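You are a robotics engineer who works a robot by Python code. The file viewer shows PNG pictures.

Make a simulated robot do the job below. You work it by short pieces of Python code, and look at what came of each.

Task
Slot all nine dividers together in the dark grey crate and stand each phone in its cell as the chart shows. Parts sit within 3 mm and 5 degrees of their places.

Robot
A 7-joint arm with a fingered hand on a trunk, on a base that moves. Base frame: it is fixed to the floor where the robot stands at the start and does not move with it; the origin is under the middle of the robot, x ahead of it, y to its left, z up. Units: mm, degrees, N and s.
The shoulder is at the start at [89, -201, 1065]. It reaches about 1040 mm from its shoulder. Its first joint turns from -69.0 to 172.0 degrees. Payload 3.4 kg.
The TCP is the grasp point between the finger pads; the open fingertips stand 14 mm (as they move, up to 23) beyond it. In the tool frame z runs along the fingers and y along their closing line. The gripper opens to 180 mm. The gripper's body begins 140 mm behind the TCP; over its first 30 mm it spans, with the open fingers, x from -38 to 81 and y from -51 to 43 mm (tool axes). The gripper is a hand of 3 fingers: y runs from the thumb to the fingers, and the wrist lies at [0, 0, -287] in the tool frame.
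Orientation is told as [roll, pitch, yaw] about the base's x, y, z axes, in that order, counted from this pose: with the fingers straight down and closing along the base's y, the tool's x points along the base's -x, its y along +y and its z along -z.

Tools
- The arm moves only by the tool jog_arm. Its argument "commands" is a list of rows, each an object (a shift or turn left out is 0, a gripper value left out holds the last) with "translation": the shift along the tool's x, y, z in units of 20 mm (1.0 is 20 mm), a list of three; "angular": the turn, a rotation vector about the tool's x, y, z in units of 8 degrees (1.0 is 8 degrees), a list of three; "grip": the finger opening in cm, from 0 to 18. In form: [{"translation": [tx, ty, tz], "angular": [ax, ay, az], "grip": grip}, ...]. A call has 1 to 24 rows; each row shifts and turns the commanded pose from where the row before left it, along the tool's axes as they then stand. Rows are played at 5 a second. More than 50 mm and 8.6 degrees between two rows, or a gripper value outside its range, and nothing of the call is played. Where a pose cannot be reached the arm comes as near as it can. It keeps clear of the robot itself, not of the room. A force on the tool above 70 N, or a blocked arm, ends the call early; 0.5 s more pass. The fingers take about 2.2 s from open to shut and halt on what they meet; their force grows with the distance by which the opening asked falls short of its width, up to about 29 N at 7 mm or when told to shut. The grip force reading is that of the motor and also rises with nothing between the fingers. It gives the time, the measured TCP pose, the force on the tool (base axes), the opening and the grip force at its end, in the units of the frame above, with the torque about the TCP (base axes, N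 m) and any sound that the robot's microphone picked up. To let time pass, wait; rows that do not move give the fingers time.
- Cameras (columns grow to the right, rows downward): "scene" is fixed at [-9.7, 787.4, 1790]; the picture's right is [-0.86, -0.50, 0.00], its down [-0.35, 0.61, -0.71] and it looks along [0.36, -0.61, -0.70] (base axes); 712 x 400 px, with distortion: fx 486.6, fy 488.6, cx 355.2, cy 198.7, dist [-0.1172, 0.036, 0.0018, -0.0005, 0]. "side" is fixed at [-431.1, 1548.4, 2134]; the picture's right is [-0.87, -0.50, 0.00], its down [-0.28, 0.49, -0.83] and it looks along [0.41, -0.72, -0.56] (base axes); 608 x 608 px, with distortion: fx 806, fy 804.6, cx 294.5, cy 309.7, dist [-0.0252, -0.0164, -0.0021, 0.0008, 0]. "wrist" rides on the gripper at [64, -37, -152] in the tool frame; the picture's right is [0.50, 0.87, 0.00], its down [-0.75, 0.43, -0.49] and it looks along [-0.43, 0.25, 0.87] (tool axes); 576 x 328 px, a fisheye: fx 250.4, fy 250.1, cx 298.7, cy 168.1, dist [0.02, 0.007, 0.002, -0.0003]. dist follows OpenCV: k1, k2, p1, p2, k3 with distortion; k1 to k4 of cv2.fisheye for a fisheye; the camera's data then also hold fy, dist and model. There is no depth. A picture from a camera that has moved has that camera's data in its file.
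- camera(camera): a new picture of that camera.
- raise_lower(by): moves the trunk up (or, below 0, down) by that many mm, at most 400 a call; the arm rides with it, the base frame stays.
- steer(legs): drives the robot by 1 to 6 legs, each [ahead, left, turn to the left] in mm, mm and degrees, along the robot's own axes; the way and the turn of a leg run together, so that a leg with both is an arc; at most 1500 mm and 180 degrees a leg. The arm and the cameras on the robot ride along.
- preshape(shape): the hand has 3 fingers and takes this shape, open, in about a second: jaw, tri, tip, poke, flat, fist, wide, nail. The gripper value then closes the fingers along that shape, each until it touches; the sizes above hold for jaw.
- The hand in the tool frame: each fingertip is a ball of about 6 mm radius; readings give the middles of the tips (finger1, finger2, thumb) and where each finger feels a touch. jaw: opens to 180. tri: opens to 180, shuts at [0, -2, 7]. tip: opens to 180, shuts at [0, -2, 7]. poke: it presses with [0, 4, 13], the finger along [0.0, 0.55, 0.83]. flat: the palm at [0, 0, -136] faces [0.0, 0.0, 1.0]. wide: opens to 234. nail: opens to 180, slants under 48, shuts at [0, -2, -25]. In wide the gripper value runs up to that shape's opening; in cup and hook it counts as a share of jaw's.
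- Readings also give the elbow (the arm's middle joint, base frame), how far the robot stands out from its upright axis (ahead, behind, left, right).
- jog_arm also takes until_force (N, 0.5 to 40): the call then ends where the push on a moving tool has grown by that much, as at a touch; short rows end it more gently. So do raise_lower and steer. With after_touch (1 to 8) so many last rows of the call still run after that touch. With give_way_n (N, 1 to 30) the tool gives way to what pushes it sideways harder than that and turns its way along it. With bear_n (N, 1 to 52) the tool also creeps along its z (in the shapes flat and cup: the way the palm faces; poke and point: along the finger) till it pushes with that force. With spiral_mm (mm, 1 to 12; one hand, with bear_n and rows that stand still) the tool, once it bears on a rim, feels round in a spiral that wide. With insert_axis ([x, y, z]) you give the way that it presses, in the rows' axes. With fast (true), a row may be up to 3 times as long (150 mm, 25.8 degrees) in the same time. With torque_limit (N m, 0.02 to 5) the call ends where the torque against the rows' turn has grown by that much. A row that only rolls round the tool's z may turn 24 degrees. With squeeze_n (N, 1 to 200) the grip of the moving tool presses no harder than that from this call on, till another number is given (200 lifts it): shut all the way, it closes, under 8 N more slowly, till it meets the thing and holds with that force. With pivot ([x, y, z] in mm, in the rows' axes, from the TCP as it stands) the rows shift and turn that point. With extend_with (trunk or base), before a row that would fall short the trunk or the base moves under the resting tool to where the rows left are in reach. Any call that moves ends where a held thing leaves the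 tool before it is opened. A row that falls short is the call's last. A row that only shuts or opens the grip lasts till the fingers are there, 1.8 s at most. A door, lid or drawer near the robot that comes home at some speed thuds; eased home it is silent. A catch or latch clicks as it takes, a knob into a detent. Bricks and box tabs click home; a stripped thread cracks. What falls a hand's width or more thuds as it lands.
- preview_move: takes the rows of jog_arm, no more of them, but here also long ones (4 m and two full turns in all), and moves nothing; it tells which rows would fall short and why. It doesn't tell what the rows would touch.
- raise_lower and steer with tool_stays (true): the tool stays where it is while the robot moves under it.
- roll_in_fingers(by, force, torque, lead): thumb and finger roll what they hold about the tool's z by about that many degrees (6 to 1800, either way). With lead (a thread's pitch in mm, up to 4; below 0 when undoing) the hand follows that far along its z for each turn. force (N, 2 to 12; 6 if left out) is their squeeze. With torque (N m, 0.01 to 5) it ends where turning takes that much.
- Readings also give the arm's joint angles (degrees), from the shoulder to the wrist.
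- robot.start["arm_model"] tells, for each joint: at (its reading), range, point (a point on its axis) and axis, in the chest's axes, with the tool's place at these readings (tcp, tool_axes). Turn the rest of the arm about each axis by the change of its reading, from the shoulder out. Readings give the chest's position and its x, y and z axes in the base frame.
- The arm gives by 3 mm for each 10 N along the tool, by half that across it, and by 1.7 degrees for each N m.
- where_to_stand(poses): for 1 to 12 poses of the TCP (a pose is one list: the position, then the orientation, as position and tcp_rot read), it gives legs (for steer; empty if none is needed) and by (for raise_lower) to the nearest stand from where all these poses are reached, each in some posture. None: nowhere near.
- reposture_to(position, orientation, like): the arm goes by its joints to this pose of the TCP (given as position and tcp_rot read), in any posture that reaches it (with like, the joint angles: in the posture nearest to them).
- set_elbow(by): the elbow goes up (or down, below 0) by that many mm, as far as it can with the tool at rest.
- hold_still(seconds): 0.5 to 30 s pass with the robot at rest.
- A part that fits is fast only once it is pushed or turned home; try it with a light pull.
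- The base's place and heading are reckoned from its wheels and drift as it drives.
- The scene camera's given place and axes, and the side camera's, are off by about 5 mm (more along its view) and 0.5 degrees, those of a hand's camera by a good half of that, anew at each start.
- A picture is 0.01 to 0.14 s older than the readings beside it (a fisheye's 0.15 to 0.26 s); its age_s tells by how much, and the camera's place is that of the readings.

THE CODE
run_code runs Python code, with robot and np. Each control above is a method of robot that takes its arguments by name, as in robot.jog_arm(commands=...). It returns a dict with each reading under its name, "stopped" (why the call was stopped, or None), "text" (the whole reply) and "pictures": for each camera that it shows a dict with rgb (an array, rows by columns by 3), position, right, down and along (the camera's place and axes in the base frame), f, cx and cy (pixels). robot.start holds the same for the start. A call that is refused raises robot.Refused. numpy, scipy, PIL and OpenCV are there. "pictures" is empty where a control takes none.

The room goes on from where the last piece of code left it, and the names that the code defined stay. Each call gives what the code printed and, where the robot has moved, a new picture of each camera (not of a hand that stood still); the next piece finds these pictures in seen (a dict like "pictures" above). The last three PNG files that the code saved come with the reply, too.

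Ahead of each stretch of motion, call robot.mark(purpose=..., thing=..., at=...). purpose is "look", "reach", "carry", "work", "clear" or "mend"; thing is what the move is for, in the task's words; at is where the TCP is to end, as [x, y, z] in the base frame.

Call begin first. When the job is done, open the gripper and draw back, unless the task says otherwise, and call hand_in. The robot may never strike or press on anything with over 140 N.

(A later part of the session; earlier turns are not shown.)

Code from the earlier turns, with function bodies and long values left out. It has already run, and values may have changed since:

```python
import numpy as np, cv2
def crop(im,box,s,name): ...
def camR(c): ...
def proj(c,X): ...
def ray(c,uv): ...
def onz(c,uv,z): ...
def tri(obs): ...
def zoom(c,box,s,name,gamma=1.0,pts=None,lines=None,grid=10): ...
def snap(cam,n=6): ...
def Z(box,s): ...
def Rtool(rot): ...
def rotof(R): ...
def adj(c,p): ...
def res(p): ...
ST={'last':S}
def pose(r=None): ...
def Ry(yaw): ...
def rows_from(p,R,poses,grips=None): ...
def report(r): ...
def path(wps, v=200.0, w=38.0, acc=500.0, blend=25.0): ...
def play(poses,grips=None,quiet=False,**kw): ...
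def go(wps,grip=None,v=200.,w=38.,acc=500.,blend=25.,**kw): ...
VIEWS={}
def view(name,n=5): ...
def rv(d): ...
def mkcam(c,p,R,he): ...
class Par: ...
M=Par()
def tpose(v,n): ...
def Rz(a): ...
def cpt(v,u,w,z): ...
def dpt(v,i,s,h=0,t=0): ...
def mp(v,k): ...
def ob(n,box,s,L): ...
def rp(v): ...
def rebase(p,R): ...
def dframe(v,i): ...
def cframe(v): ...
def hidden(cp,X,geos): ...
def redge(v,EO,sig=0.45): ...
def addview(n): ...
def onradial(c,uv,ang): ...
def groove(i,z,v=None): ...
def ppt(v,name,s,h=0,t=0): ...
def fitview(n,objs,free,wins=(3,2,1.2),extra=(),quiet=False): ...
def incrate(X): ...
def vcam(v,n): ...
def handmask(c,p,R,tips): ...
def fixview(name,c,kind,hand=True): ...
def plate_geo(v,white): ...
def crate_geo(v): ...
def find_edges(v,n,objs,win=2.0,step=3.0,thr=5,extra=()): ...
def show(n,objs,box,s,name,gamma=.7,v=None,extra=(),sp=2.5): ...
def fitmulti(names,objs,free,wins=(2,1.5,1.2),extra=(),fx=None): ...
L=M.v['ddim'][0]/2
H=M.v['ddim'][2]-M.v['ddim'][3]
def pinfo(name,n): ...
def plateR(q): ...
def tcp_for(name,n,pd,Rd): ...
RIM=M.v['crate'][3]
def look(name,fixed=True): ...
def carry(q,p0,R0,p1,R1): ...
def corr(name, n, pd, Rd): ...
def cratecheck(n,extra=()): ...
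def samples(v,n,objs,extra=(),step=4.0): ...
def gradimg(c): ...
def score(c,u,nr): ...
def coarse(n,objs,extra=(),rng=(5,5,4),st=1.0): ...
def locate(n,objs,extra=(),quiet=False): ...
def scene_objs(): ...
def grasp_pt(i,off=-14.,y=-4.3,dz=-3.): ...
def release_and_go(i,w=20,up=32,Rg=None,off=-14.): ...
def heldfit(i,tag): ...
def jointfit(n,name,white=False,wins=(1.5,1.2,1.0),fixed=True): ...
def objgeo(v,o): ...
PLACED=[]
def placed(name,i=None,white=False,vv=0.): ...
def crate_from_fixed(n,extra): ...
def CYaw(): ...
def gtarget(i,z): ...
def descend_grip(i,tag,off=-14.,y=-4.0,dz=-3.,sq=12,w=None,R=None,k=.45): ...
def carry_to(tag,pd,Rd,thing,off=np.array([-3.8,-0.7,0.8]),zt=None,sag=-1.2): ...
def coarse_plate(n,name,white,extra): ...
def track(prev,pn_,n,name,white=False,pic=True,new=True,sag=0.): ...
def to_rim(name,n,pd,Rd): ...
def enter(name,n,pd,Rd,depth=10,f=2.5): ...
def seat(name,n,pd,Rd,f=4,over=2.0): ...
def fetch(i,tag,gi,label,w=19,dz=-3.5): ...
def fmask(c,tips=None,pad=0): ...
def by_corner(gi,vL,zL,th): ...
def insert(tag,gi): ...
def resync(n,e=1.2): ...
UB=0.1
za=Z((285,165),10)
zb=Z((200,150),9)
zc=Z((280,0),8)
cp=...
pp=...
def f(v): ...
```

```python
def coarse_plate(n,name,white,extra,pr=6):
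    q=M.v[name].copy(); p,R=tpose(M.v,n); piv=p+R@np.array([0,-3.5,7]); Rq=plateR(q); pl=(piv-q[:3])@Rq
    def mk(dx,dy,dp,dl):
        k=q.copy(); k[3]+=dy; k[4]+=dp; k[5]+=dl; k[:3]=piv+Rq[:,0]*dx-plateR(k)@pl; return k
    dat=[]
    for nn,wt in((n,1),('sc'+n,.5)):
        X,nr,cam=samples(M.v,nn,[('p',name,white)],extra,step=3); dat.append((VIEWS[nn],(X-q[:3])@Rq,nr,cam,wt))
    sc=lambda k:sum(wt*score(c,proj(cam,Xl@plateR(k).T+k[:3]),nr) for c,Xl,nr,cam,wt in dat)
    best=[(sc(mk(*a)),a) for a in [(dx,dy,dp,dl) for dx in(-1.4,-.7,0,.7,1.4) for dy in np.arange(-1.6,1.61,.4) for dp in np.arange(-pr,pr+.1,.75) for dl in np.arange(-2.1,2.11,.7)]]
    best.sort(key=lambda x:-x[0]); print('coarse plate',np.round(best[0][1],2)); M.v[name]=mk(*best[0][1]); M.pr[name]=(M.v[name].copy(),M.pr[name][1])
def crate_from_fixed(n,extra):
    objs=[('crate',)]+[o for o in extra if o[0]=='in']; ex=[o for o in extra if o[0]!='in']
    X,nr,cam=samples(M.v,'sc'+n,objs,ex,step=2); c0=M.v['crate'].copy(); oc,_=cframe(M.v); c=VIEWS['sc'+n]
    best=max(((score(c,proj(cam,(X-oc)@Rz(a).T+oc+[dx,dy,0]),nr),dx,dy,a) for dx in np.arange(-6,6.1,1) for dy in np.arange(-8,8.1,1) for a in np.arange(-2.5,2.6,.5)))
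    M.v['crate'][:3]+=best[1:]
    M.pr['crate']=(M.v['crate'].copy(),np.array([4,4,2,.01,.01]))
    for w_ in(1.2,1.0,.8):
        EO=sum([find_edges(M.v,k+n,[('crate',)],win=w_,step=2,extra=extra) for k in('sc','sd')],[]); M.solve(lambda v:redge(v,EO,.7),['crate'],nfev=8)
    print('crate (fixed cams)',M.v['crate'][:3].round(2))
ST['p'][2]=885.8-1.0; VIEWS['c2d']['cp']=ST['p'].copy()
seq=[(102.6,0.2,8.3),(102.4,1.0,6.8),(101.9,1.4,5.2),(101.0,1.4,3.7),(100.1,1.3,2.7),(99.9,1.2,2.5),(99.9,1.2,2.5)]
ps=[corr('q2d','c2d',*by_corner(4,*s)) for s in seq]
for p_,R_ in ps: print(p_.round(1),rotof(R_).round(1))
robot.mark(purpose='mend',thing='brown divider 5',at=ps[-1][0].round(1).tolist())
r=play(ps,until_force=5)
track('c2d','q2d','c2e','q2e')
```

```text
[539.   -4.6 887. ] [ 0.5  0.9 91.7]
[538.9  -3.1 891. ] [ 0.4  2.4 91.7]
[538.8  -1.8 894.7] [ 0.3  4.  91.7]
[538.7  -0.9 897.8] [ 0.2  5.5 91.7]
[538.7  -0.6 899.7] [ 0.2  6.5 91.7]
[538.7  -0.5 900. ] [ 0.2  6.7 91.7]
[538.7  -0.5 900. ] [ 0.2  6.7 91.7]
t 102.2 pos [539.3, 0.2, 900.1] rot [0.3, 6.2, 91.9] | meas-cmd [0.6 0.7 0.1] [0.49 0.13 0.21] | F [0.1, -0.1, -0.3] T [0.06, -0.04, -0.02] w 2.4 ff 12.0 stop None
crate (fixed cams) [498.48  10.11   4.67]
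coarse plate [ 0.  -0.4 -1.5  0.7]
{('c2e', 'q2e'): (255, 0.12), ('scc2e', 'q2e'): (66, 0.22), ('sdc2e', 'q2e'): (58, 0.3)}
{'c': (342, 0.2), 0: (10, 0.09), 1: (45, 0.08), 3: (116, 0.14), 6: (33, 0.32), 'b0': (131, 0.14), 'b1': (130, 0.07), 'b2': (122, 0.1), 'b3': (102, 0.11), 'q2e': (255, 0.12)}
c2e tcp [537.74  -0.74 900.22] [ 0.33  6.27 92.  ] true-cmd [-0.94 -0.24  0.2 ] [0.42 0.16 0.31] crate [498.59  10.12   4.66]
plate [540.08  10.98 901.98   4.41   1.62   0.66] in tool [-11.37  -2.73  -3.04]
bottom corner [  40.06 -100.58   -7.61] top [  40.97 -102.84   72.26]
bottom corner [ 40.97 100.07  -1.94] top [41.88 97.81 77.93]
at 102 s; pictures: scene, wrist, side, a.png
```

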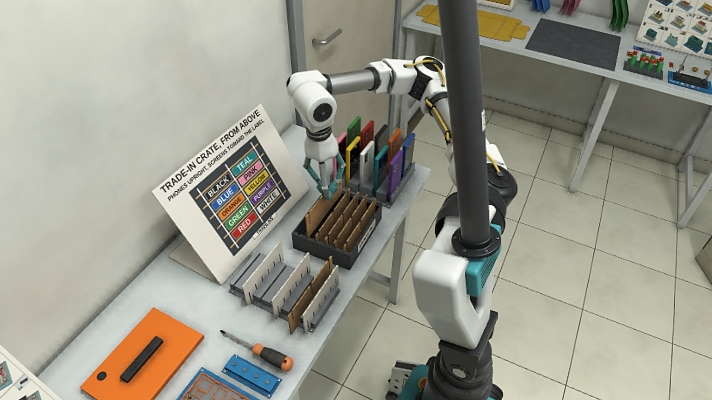

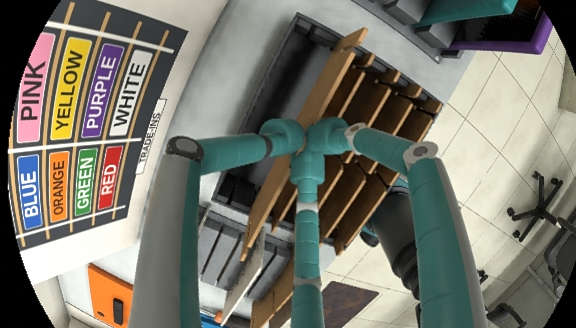

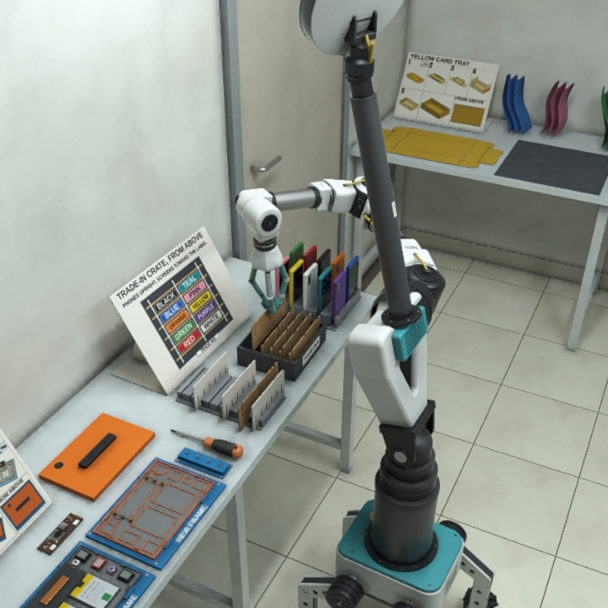

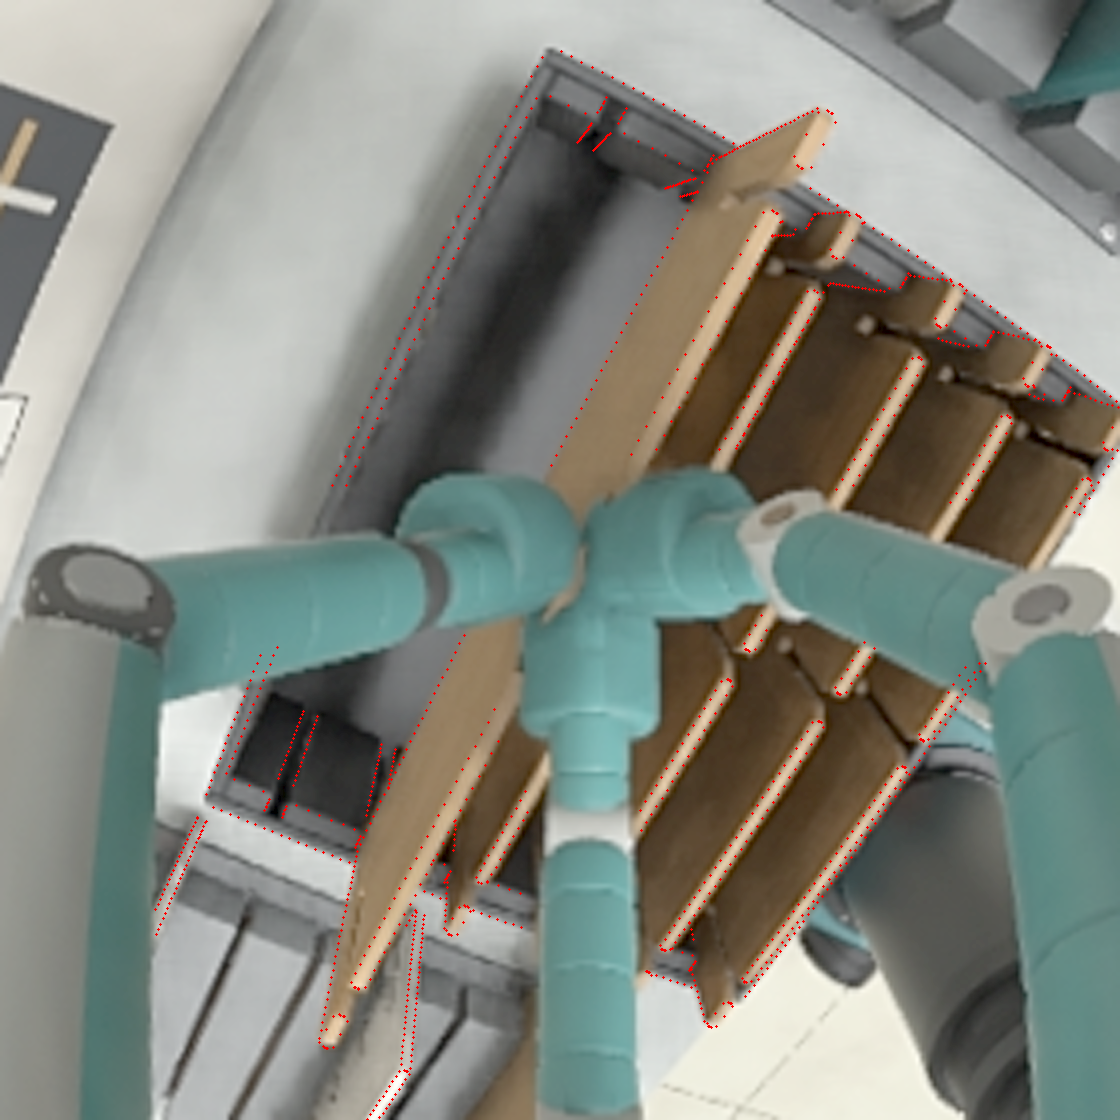

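```python
seq=[(100.0,-3.0,1.3),(100.0,-5.5,0.7),(100.1,-8.5,0.0),(100.2,-11,0),(100.2,-12,0)]
ps=[corr('q2e','c2e',*by_corner(4,*s)) for s in seq]
r=play(ps,until_force=3)
track('c2e','q2e','c2f','q2f')
if r['stopped']: resync('c2f',0.3)
```

```text
t 103.6 pos [537.9, 2.1, 896.0] rot [-0.3, 8.3, 91.8] | meas-cmd [-0.2  0.4  2.9] [-0.03  0.26 -0.07] | F [-0.5, 1.5, -0.3] T [0.04, 0.01, -0.03] w 2.4 ff 12.2 stop None
crate (fixed cams) [498.53  10.09   4.69]
coarse plate [ 0.   -0.    0.75 -0.  ]
{('c2f', 'q2f'): (253, 0.14), ('scc2f', 'q2f'): (59, 0.14), ('sdc2f', 'q2f'): (48, 0.44)}
{'c': (339, 0.23), 0: (4, 0.12), 1: (31, 0.09), 3: (93, 0.12), 6: (27, 0.29), 'b0': (135, 0.15), 'b1': (134, 0.07), 'b2': (128, 0.08), 'b3': (103, 0.1), 'q2f': (252, 0.13)}
c2f tcp [537.12   0.45 895.62] [-0.27  8.2  91.9 ] true-cmd [-0.97 -1.3   2.5 ] [0.07 0.29 0.02] crate [498.58  10.26   4.62]
plate [539.48  12.24 897.45   4.34   0.71   0.19] in tool [-11.33  -2.77  -3.47]
bottom corner [  40.17 -100.69  -10.57] top [  40.43 -101.67   69.33]
bottom corner [ 41.16 100.03  -8.1 ] top [41.42 99.04 71.8 ]
at 104 s; pictures: scene, wrist, side, a.png
```

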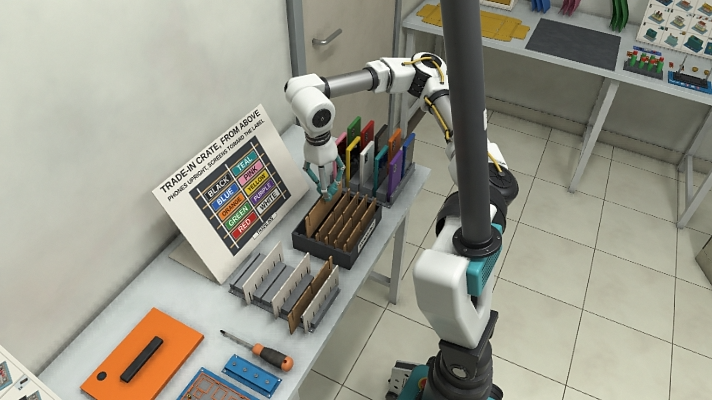

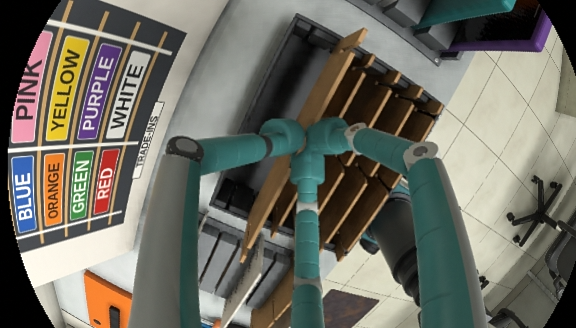

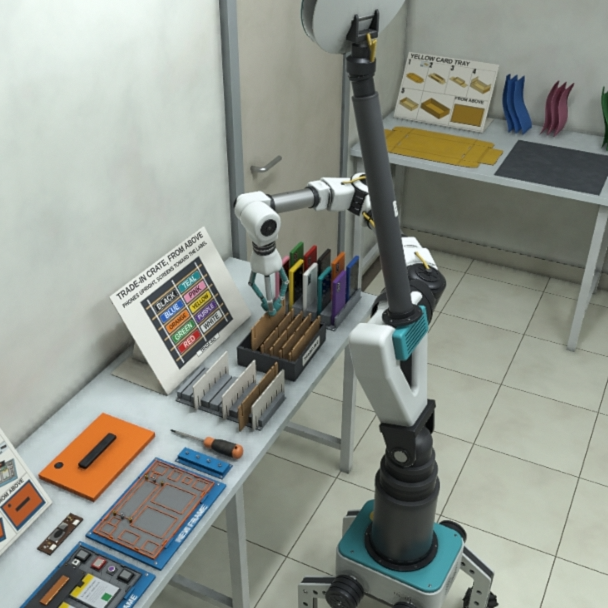

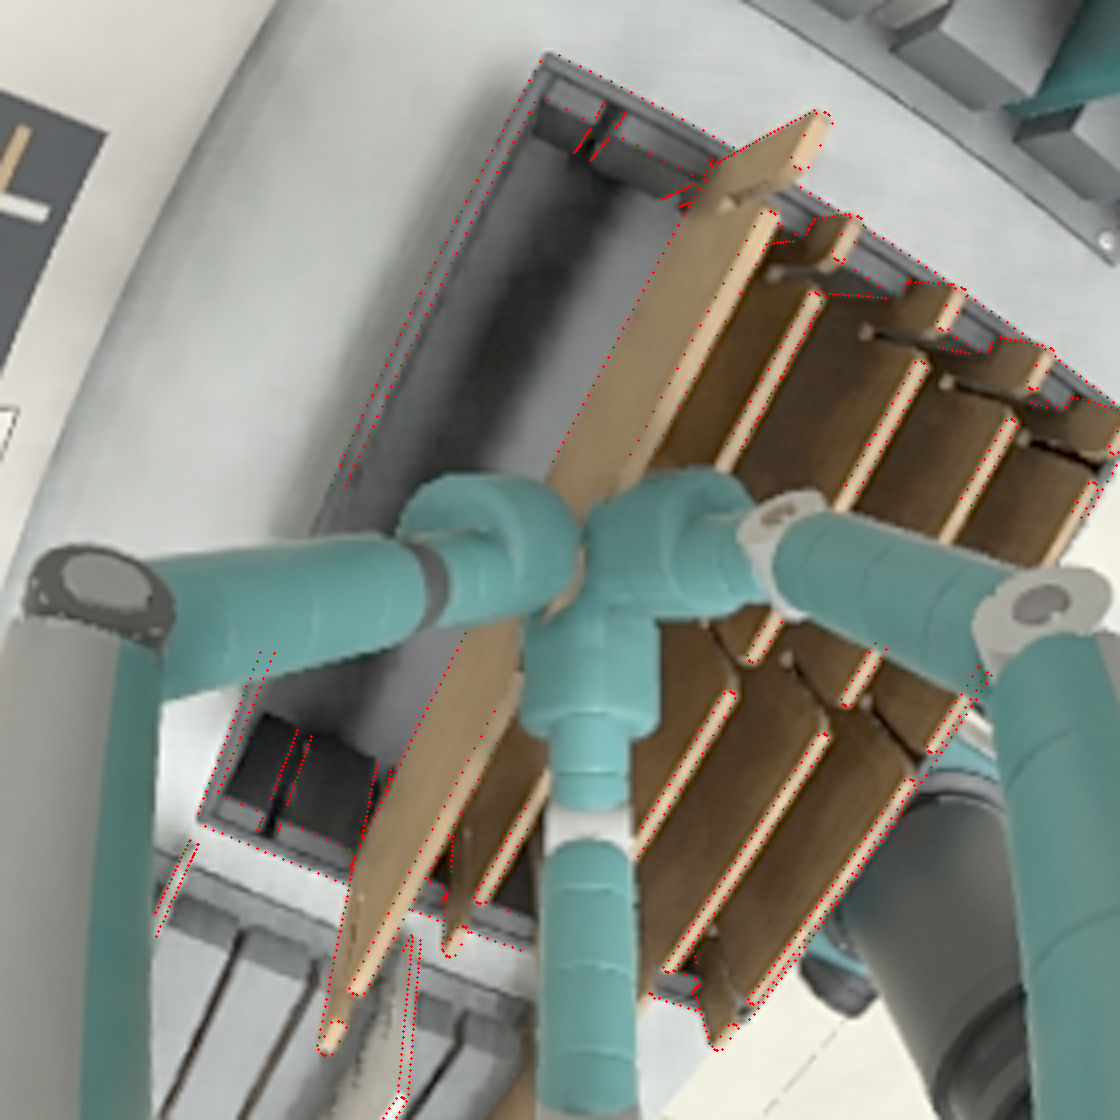

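```python
r=seat('q2f','c2f',gtarget(4,0),Rz(CYaw()))
track('c2f','q2f','c2g','q2g')
if r['stopped']: resync('c2g')
```

```text
t 107.0 pos [536.9, 1.2, 847.8] rot [-0.8, 8.9, 92.2] | meas-cmd [-1.2 -1.8  5.5] [ 0.08 -0.02  0.12] | F [0.3, 1.3, 2.6] T [0.01, 0.0, -0.03] w 2.5 ff 12.3 stop stopped in row 14: the force on the tool changed by as much as was asked; the commanded pose now lies on the row's line, as far along as the tool got
crate (fixed cams) [498.51  10.1    4.7 ]
coarse plate [ 0.   -0.4   0.75 -0.  ]
{('c2g', 'q2g'): (237, 0.1), ('scc2g', 'q2g'): (25, 0.2), ('sdc2g', 'q2g'): (20, 0.41)}
{'c': (314, 0.27), 0: (11, 0.15), 3: (57, 0.15), 'b0': (134, 0.07), 'b1': (165, 0.06), 'b2': (146, 0.07), 'b3': (176, 0.1), 'q2g': (235, 0.1)}
c2g tcp [536.44   0.7  846.49] [-0.89  8.92 92.33] true-cmd [-1.62 -2.33  4.2 ] [ 0.07 -0.11  0.27] crate [498.52  10.     4.66]
plate [538.7   12.26 848.57   4.48   0.66  -0.3 ] in tool [-11.    -2.79  -3.79]
bottom corner [  40.35 -100.46  -59.37] top [  39.93 -101.37   20.53]
bottom corner [ 40.97 100.26 -57.06] top [40.54 99.35 22.84]
at 107 s; pictures: scene, wrist, side, a.png
```

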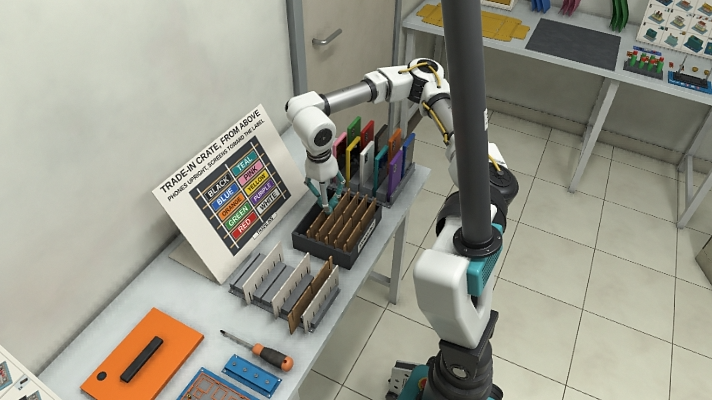

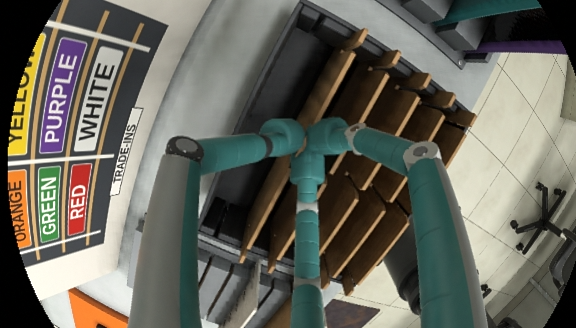

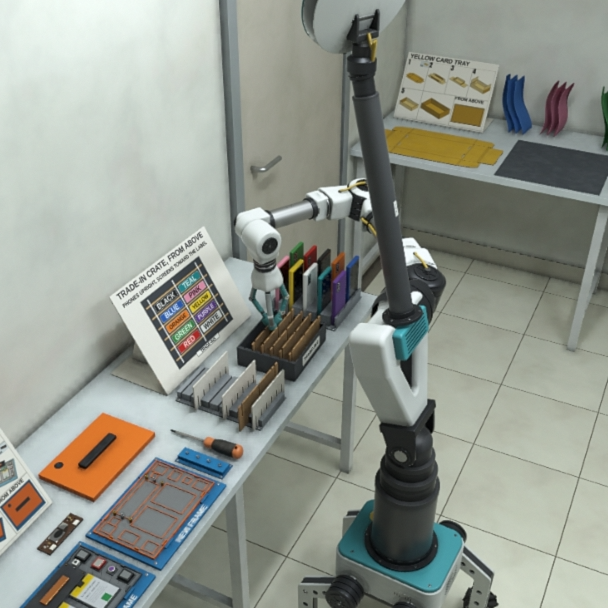

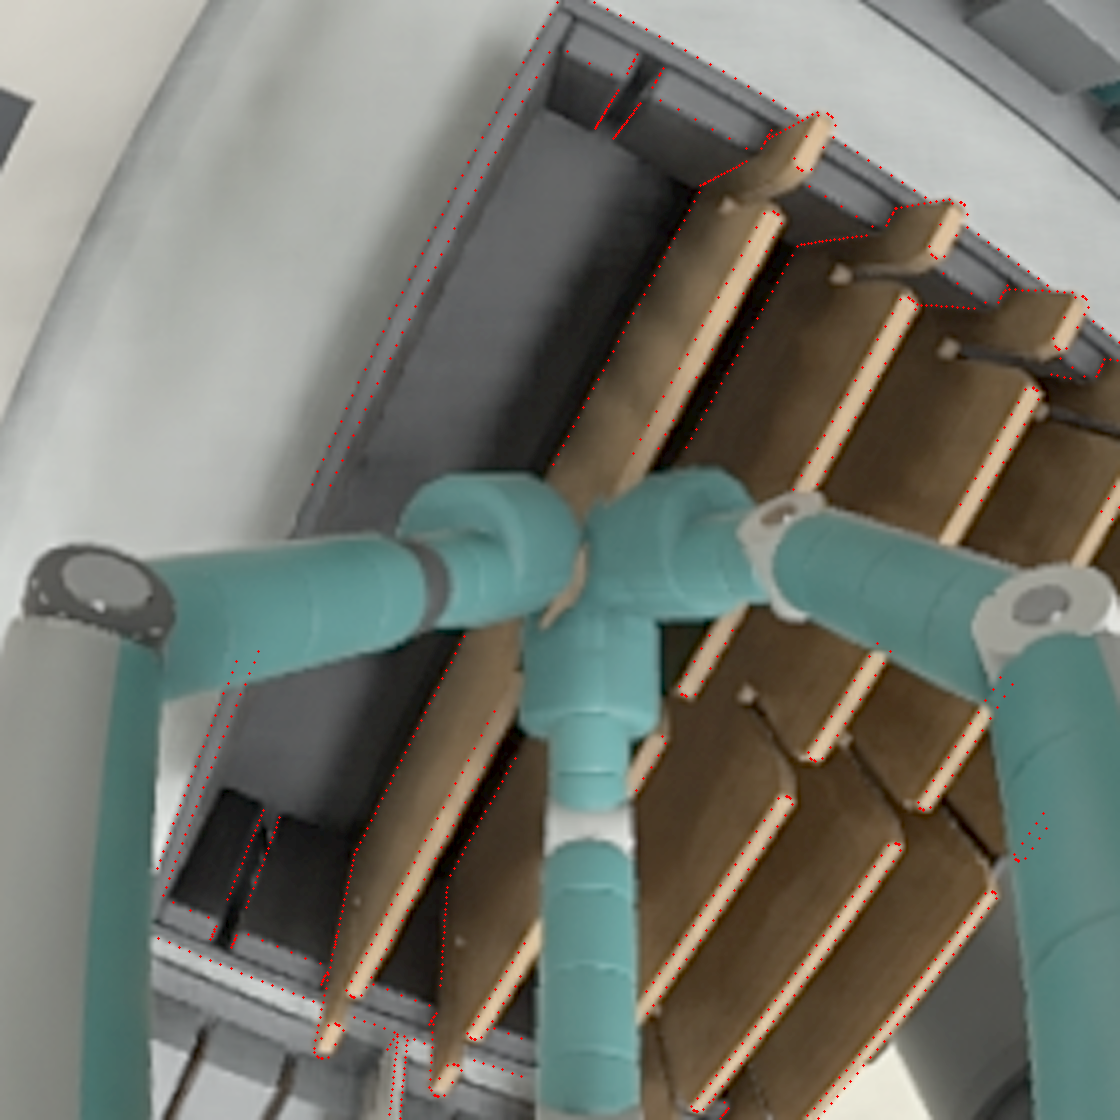

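```python
placed('b4',4)
def descend_grip(i,tag,off=-14.,y=-4.0,dz=-3.,sq=12,w=None,R=None,k=.45):
    g=grasp_pt(i,off,y,dz); p,_=tpose(M.v,'a'+tag); e=p-ST['p']; R=ST['R'] if R is None else R
    t=g-e*np.array([k,1,.6])
    r=go([([t[0],t[1],ST['p'][2]-6],R),(t,R)],grip=w,v=25,acc=200,blend=2,until_force=4)
    look('g'+tag,False); p,_=locate('g'+tag,scene_objs())
    if r['stopped']: return r
    d=grasp_pt(i,off,np.sign(y)*3.5,dz)-p; d[2]=0; d[1]=0; print('shift',d.round(2))
    if abs(d[0])<0.6: d[0]=0
    q=ST['p']+d
    r=play([(q,R)]*4,[None,0,0,0] if abs(d[0])>1 else [0,0,0,0],squeeze_n=sq); print(r['fingertips'],r.get('touch'))
    return r
def fetch(i,tag,gi,label,w=19,dz=-4):
    r=release_and_go(i,w=w)
    look('a'+tag,False); locate('a'+tag,scene_objs())
    r=descend_grip(i,tag,dz=dz,sq=15)
    if r['stopped']: return False
    heldfit(i,tag)
    if None in (r.get('touch') or [None]): print('touch missing'); return False
    r=carry_to(tag,gtarget(gi,RIM+18+H),Rz(CYaw()),label,off=np.array([-1.5,-1.0,1.3]))
    track('h'+tag,'q'+tag,'c'+tag+'a','q'+tag+'a',sag=-1.0)
    return True
fetch(1,'1',5,'brown divider 6')
for o_ in PLACED: print(o_[1],M.v[o_[1]].round(2))
```

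```text
t 112.1 pos [425.9, 229.7, 875.8] rot [0.2, -0.3, 92.9] | meas-cmd [-1.6 -1.1  4.8] [ 0.29  0.22 -0.1 ] | F [-0.1, -0.7, -0.9] T [-0.01, 0.02, 0.02] w 21.5 ff 0.0 stop None
edges {"('crate',)": 36, "('d', 0)": 89, "('d', 1)": 225, "('d', 3)": 105, "('d', 6)": 116} rms 0.28 med 0.15
a1 tcp [424.89 231.68 875.49] [ 0.11 -0.27 92.91] true-cmd [-2.63  0.86  4.49] [ 0.27  0.12 -0.09] true-meas [-1.01  1.98 -0.31]
t 113.9 pos [425.4, 228.2, 843.4] rot [0.2, -0.3, 92.9] | meas-cmd [-1.8 -2.1  3.2] [ 0.29  0.22 -0.1 ] | F [0.6, 0.0, -0.6] T [0.01, -0.01, 0.01] w 21.5 ff 0.1 stop None
edges {"('crate',)": 31, "('d', 0)": 93, "('d', 1)": 272, "('d', 3)": 84, "('d', 6)": 119} rms 0.25 med 0.15
g1 tcp [424.2  231.09 844.62] [ 0.14 -0.23 92.93] true-cmd [-3.    0.81  4.41] [ 0.22  0.15 -0.07] true-meas [-1.2   2.89  1.22]
shift [2.31 0.   0.  ]
t 115.8 pos [428.2, 229.5, 843.3] rot [0.2, -0.3, 92.9] | meas-cmd [-1.3 -0.8  3.1] [ 0.29  0.22 -0.1 ] | F [0.7, -0.3, 0.7] T [0.0, 0.02, -0.04] w 4.5 ff 14.2 stop None
[[4.1, 3.0, 6.8], [-3.5, 3.5, 6.1], [0.1, -7.0, 6.2]] [None, None, [0.0, -4.5, 6.3]]
edges {"('crate',)": 35, "('d', 0)": 95, "('d', 3)": 77, "('d', 6)": 119} rms 0.27 med 0.17
h1 tcp [426.52 230.48 841.81] [ 0.17 -0.2  92.91] true-cmd [-3.   0.2  1.6] [ 0.19  0.18 -0.08] true-meas [-1.68  0.98 -1.49]
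edges {"('p', 'q1', False)": 210} rms 0.24 med 0.15
plate [429.72 245.09 847.01   2.97  -0.09  -0.07] in tool [-14.45  -3.93  -5.16]
touch missing
b0 [-68.62   0.34  21.98  -0.02   0.03  -0.1 ]
b1 [-40.67  -0.64  21.87   0.01   0.03  -0.09]
b2 [-14.23  -0.1   21.88  -0.03  -0.03  -0.13]
b3 [13.72 -0.63 21.58 -0.01  0.01 -0.22]
b4 [40.84  0.   21.    0.    0.    0.  ]
at 116 s; pictures: scene, wrist, side
```

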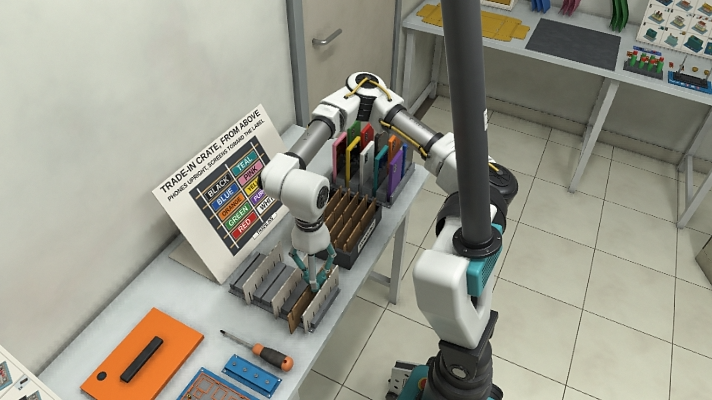

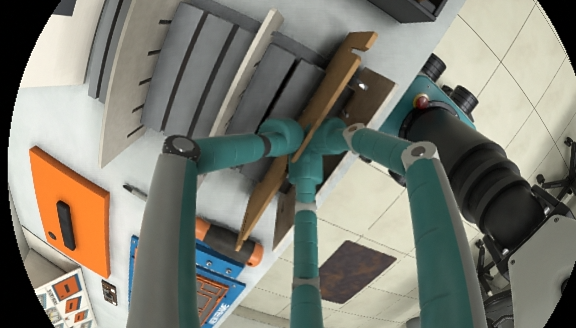

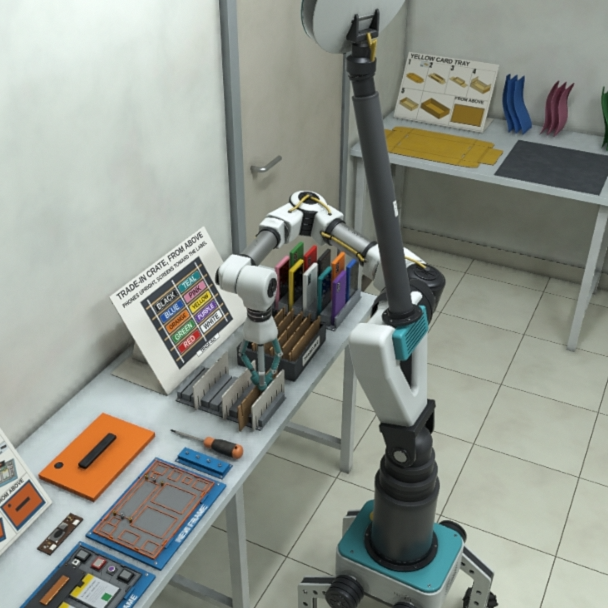

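```python
r=carry_to('1',gtarget(5,RIM+18+H),Rz(CYaw()),'brown divider 6',off=np.array([-1.5,-1.0,1.6]),sag=-1.0)
track('h1','q1','c1a','q1a',sag=-1.0)
```

```text
t 119.5 pos [563.7, 0.4, 920.7] rot [-0.5, -0.9, 94.8] | meas-cmd [-1.9 -1.6  3. ] [-0.1  -0.01  0.1 ] | F [0.5, 0.1, -0.6] T [-0.02, 0.01, -0.04] w 4.0 ff 15.3 stop None
[[4.1, 3.0, 6.8], [-3.5, 3.5, 6.1], [0.1, -7.0, 6.2]] [None, None, [-0.2, -4.0, 6.1]]
crate (fixed cams) [498.46  10.13   4.72]
coarse plate [ 0.   0.4  0.  -0. ]
{('c1a', 'q1a'): (245, 0.14), ('scc1a', 'q1a'): (57, 0.14), ('sdc1a', 'q1a'): (58, 0.21)}
{'c': (324, 0.2), 0: (74, 0.2), 3: (113, 0.14), 6: (68, 0.13), 'b0': (96, 0.09), 'b1': (116, 0.08), 'b2': (113, 0.06), 'b3': (105, 0.07), 'b4': (95, 0.1), 'q1a': (243, 0.14)}
c1a tcp [563.91  -0.71 921.05] [-0.54 -0.82 94.96] true-cmd [-1.65 -2.67  3.34] [-0.17 -0.05  0.26] crate [498.37  10.14   4.68]
plate [566.58  14.32 926.67   5.48  -0.39  -0.75] in tool [-14.82  -4.01  -5.37]
bottom corner [  70.77 -102.29   20.57] top [  69.73 -101.76  100.47]
bottom corner [67.97 98.43 19.21] top [66.92 98.96 99.1 ]
at 120 s; pictures: scene, wrist, side, a.png
```

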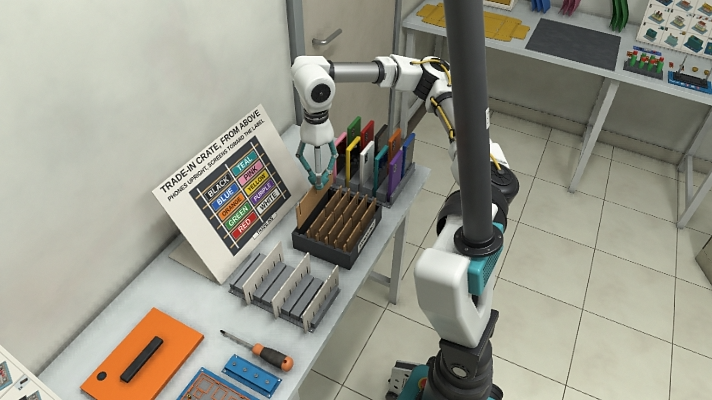

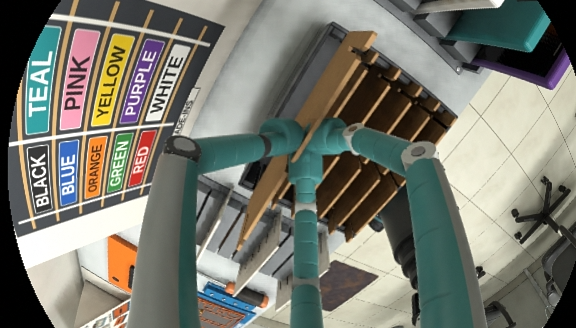

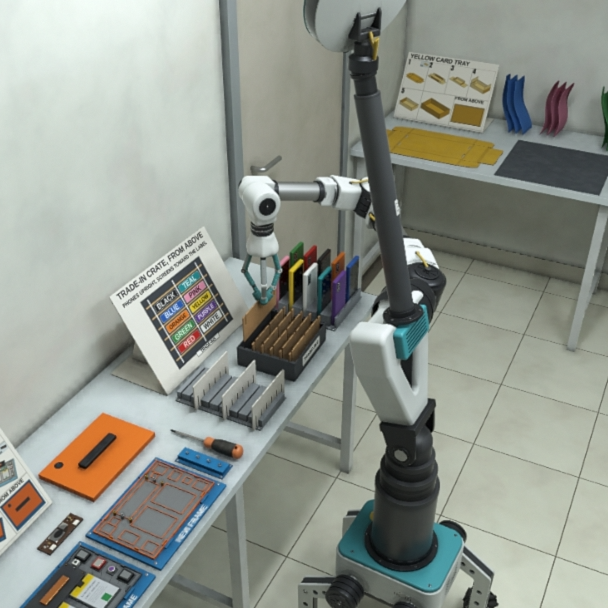

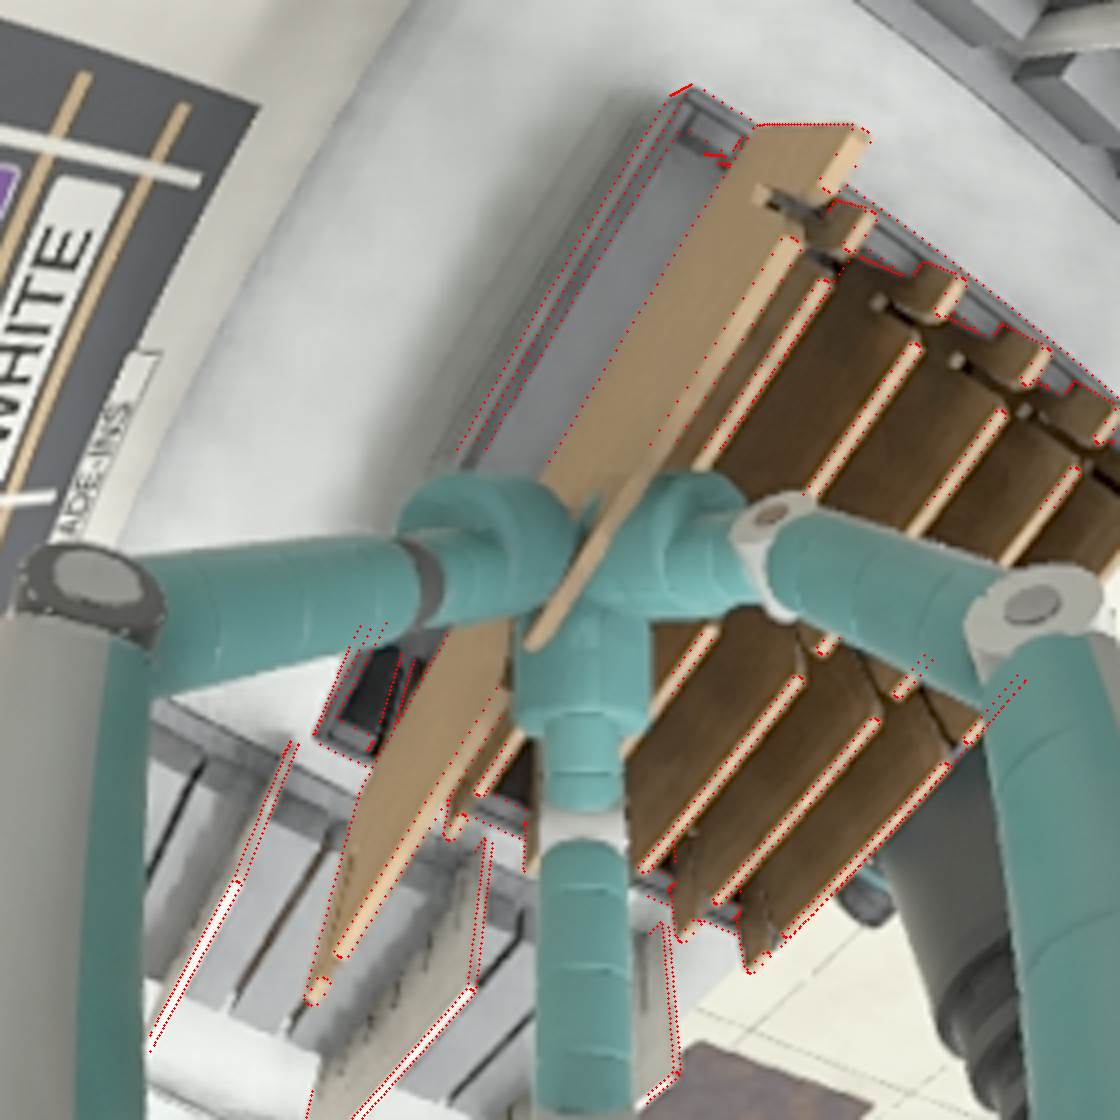

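```python
def lower_to(name,n,pd,Rd,f=3,frac=.45):
    pn,Rn=corr(name,n,pd,Rd); p=ST['p']; mid=pn.copy(); mid[2]=p[2]+(pn[2]-p[2])*frac
    ps=path([(mid,Rn),(pn,Rn)],v=22,w=6,acc=70,blend=2)
    return play(ps+[ps[-1]],until_force=f)
UB=0.0
r=lower_to('q1a','c1a',gtarget(5,RIM+2.0+H),Rz(CYaw()))
track('c1a','q1a','c1b','q1b',pic=False)
```

```text
t 121.2 pos [564.6, 2.5, 901.9] rot [0.4, -1.6, 93.9] | meas-cmd [-0.3 -0.9  2.1] [0.21 0.16 0.02] | F [0.5, 0.2, -0.6] T [0.02, 0.02, -0.05] w 4.0 ff 14.7 stop None
crate (fixed cams) [498.49  10.13   4.7 ]
coarse plate [ 0. -0.  0. -0.]
{('c1b', 'q1b'): (245, 0.14), ('scc1b', 'q1b'): (60, 0.13), ('sdc1b', 'q1b'): (58, 0.28)}
{'c': (297, 0.24), 0: (79, 0.23), 3: (111, 0.15), 6: (71, 0.13), 'b0': (98, 0.11), 'b1': (121, 0.07), 'b2': (123, 0.07), 'b3': (97, 0.08), 'b4': (108, 0.09), 'q1b': (245, 0.14)}
c1b tcp [563.28   3.24 902.44] [ 0.32 -1.49 94.13] true-cmd [-1.63 -0.17  2.66] [0.1  0.07 0.25] crate [498.52  10.05   4.68]
plate [566.21  18.19 908.15   4.68   0.27   0.03] in tool [-14.84  -3.97  -5.34]
bottom corner [ 68.07 -97.41   0.89] top [ 68.11 -97.79  80.8 ]
bottom corner [ 68.1  103.32   1.83] top [ 68.13 102.95  81.73]
at 121 s; pictures: scene, wrist, side
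```

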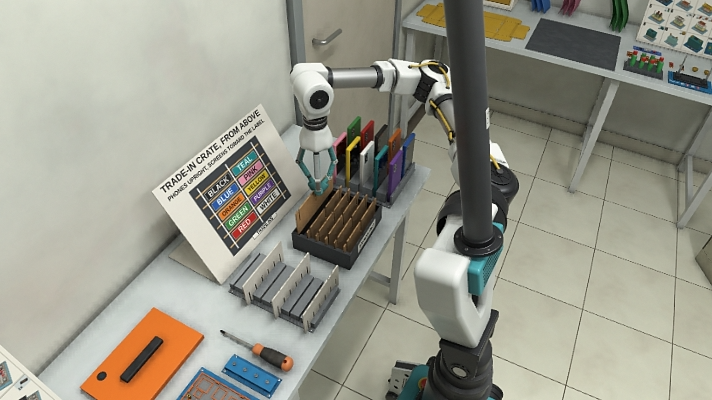

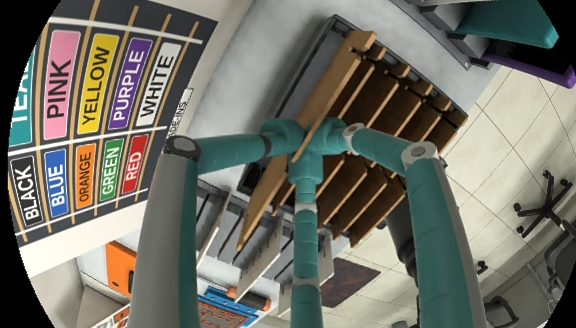

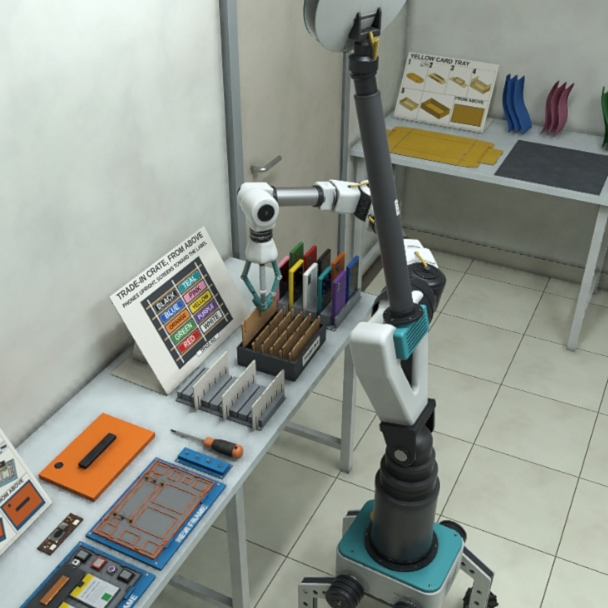

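```python
def shift_c(du=0,dv=0,dz=0,n=2,f=3):
    d=Rz(CYaw())@np.array([du,dv,dz]); p,R=ST['p'],ST['R']
    return play([(p+d*min(1,(k+1)/n),R) for k in range(n+1)],until_force=f)
r=shift_c(0,-2.7,0)
track('c1b','q1b','c1c','q1c',pic=False)
```

```text
t 122.2 pos [563.0, -0.7, 901.8] rot [0.4, -1.6, 93.9] | meas-cmd [-2.1 -1.4  2. ] [0.21 0.16 0.02] | F [-0.5, -0.2, -0.4] T [0.01, 0.01, 0.0] w 4.0 ff 15.4 stop None
crate (fixed cams) [498.49  10.1    4.72]
coarse plate [ 0. -0.  0. -0.]
{('c1c', 'q1c'): (244, 0.13), ('scc1c', 'q1c'): (59, 0.09), ('sdc1c', 'q1c'): (57, 0.21)}
{'c': (302, 0.22), 0: (78, 0.23), 3: (112, 0.14), 6: (65, 0.16), 'b0': (96, 0.07), 'b1': (119, 0.07), 'b2': (122, 0.08), 'b3': (97, 0.1), 'b4': (109, 0.11), 'q1c': (245, 0.14)}
c1c tcp [562.57   0.15 901.64] [ 0.39 -1.52 94.13] true-cmd [-2.56 -0.57  1.85] [0.13 0.15 0.25] crate [498.48  10.     4.65]
plate [565.55  15.08 907.48   4.65   0.35   0.16] in tool [-14.82  -4.01  -5.48]
bottom corner [  67.03 -100.25    0.08] top [  67.26 -100.74   79.98]
bottom corner [ 67.04 100.48   1.31] top [67.27 99.99 81.22]
at 122 s; pictures: scene, wrist, side
```

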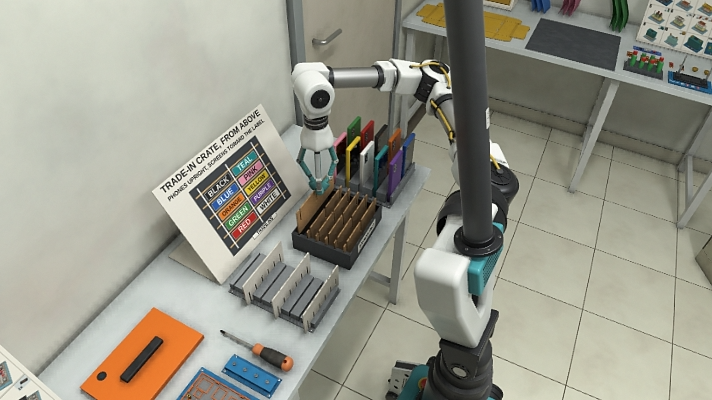

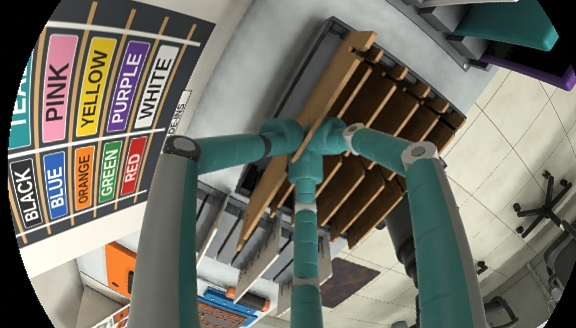

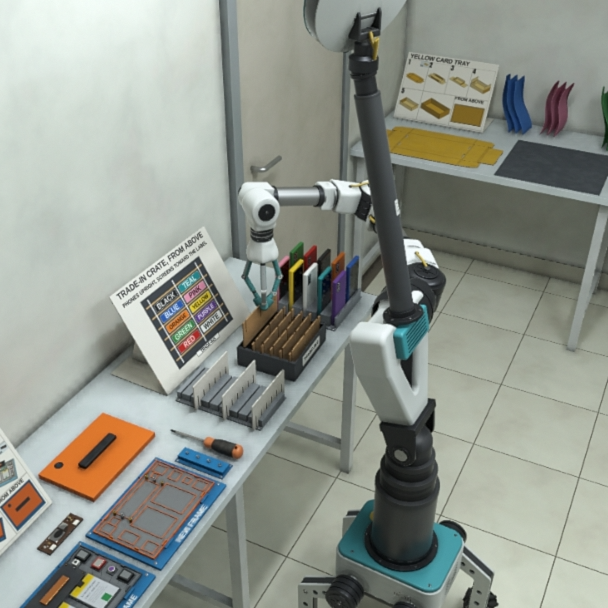

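```python
p,R=ST['p'],ST['R']; U=Rz(CYaw())
r=play([(p+U@np.array(d),R) for d in ([.6,0,-.4],[.7,0,-1.8],[.7,0,-3.6],[.7,0,-5.5],[.7,0,-6.5])],until_force=2.5)
track('c1c','q1c','c1d','q1d',pic=False)
if r['stopped']: resync('c1d',1.8)
```

```text
t 123.8 pos [565.8, 1.5, 896.6] rot [0.5, -1.6, 93.9] | meas-cmd [-0.   0.7  3.3] [0.2  0.26 0.03] | F [-0.3, -0.6, -0.7] T [0.0, 0.03, 0.02] w 4.0 ff 14.8 stop None
crate (fixed cams) [498.51  10.1    4.71]
coarse plate [ 0. -0.  0. -0.]
{('c1d', 'q1d'): (246, 0.13), ('scc1d', 'q1d'): (61, 0.09), ('sdc1d', 'q1d'): (58, 0.17)}
{'c': (304, 0.27), 0: (70, 0.21), 3: (113, 0.17), 6: (72, 0.14), 'b0': (105, 0.11), 'b1': (126, 0.07), 'b2': (125, 0.07), 'b3': (107, 0.06), 'b4': (113, 0.09), 'q1d': (244, 0.12)}
c1d tcp [563.57  -0.21 895.58] [ 0.46 -1.47 94.16] true-cmd [-2.26 -0.99  2.29] [0.07 0.22 0.28] crate [498.55   9.88   4.67]
plate [566.6   14.77 901.75   4.71   0.29   0.21] in tool [-14.87  -4.06  -5.82]
bottom corner [  68.   -100.63   -5.55] top [  68.3  -101.04   74.36]
bottom corner [ 67.84 100.1   -4.54] top [68.14 99.7  75.37]
at 124 s; pictures: scene, wrist, side
```

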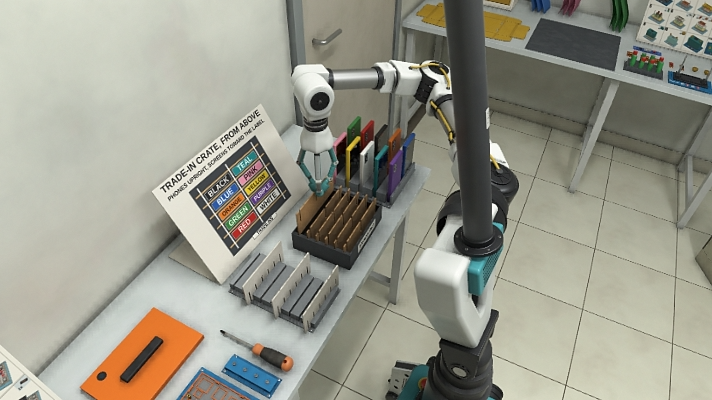

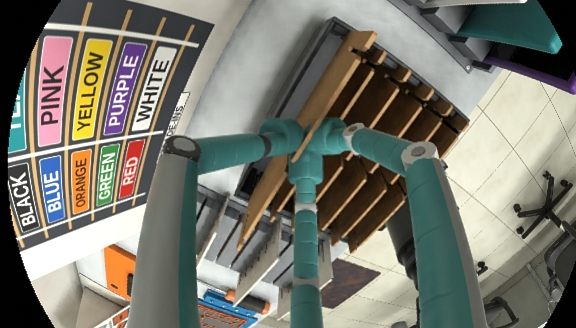

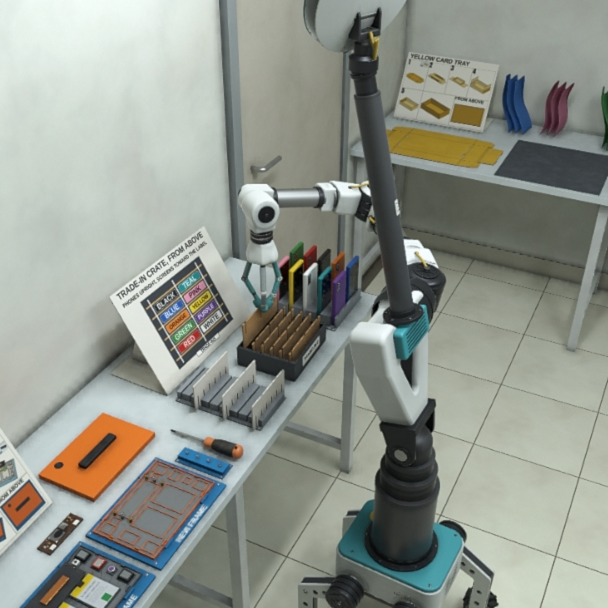

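```python
r=seat('q1d','c1d',gtarget(5,0)+[0,.3,0],Rz(CYaw()))
track('c1d','q1d','c1e','q1e')
if r['stopped']: resync('c1e',1.5)
for o_ in PLACED: print(o_[1],M.v[o_[1]].round(2))
```

```text
t 127.6 pos [564.3, 0.9, 844.2] rot [0.3, -1.0, 94.0] | meas-cmd [-1.3 -0.8  6.1] [-0.11  0.26  0.17] | F [-0.4, -0.1, 1.8] T [0.0, -0.02, -0.02] w 4.0 ff 14.8 stop stopped in row 15: the force on the tool changed by as much as was asked; the commanded pose now lies on the row's line, as far along as the tool got
crate (fixed cams) [498.4   10.05   4.7 ]
coarse plate [ 0.  -1.2  4.5  0.7]
{('c1e', 'q1e'): (195, 0.12), ('scc1e', 'q1e'): (24, 0.23), ('sdc1e', 'q1e'): (16, 0.44)}
{'c': (326, 0.29), 0: (41, 0.13), 3: (77, 0.19), 6: (50, 0.17), 'b0': (135, 0.09), 'b1': (134, 0.08), 'b2': (140, 0.07), 'b3': (143, 0.07), 'b4': (179, 0.08), 'q1e': (194, 0.12)}
c1e tcp [563.87   1.32 842.25] [ 0.23 -1.08 94.15] true-cmd [-1.78 -0.38  4.16] [-0.03  0.19  0.32] crate [498.48   9.92   4.56]
plate [567.67  16.25 851.84   4.01   2.79   0.93] in tool [-14.79  -4.84  -9.34]
bottom corner [ 67.2  -95.54 -59.73] top [ 68.47 -99.44  20.07]
bottom corner [ 69.21 104.95 -49.95] top [ 70.48 101.05  29.85]
b0 [-68.62   0.23  21.77  -0.01   0.04  -0.19]
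b1 [-40.53  -0.78  21.83   0.02   0.03  -0.18]
b2 [-14.09   0.05  21.79   0.02   0.01  -0.04]
b3 [13.88 -0.4  21.64  0.04  0.01 -0.33]
b4 [40.4  -0.53 21.65  0.05  0.   -0.29]
at 128 s; pictures: scene, wrist, side, a.png
```

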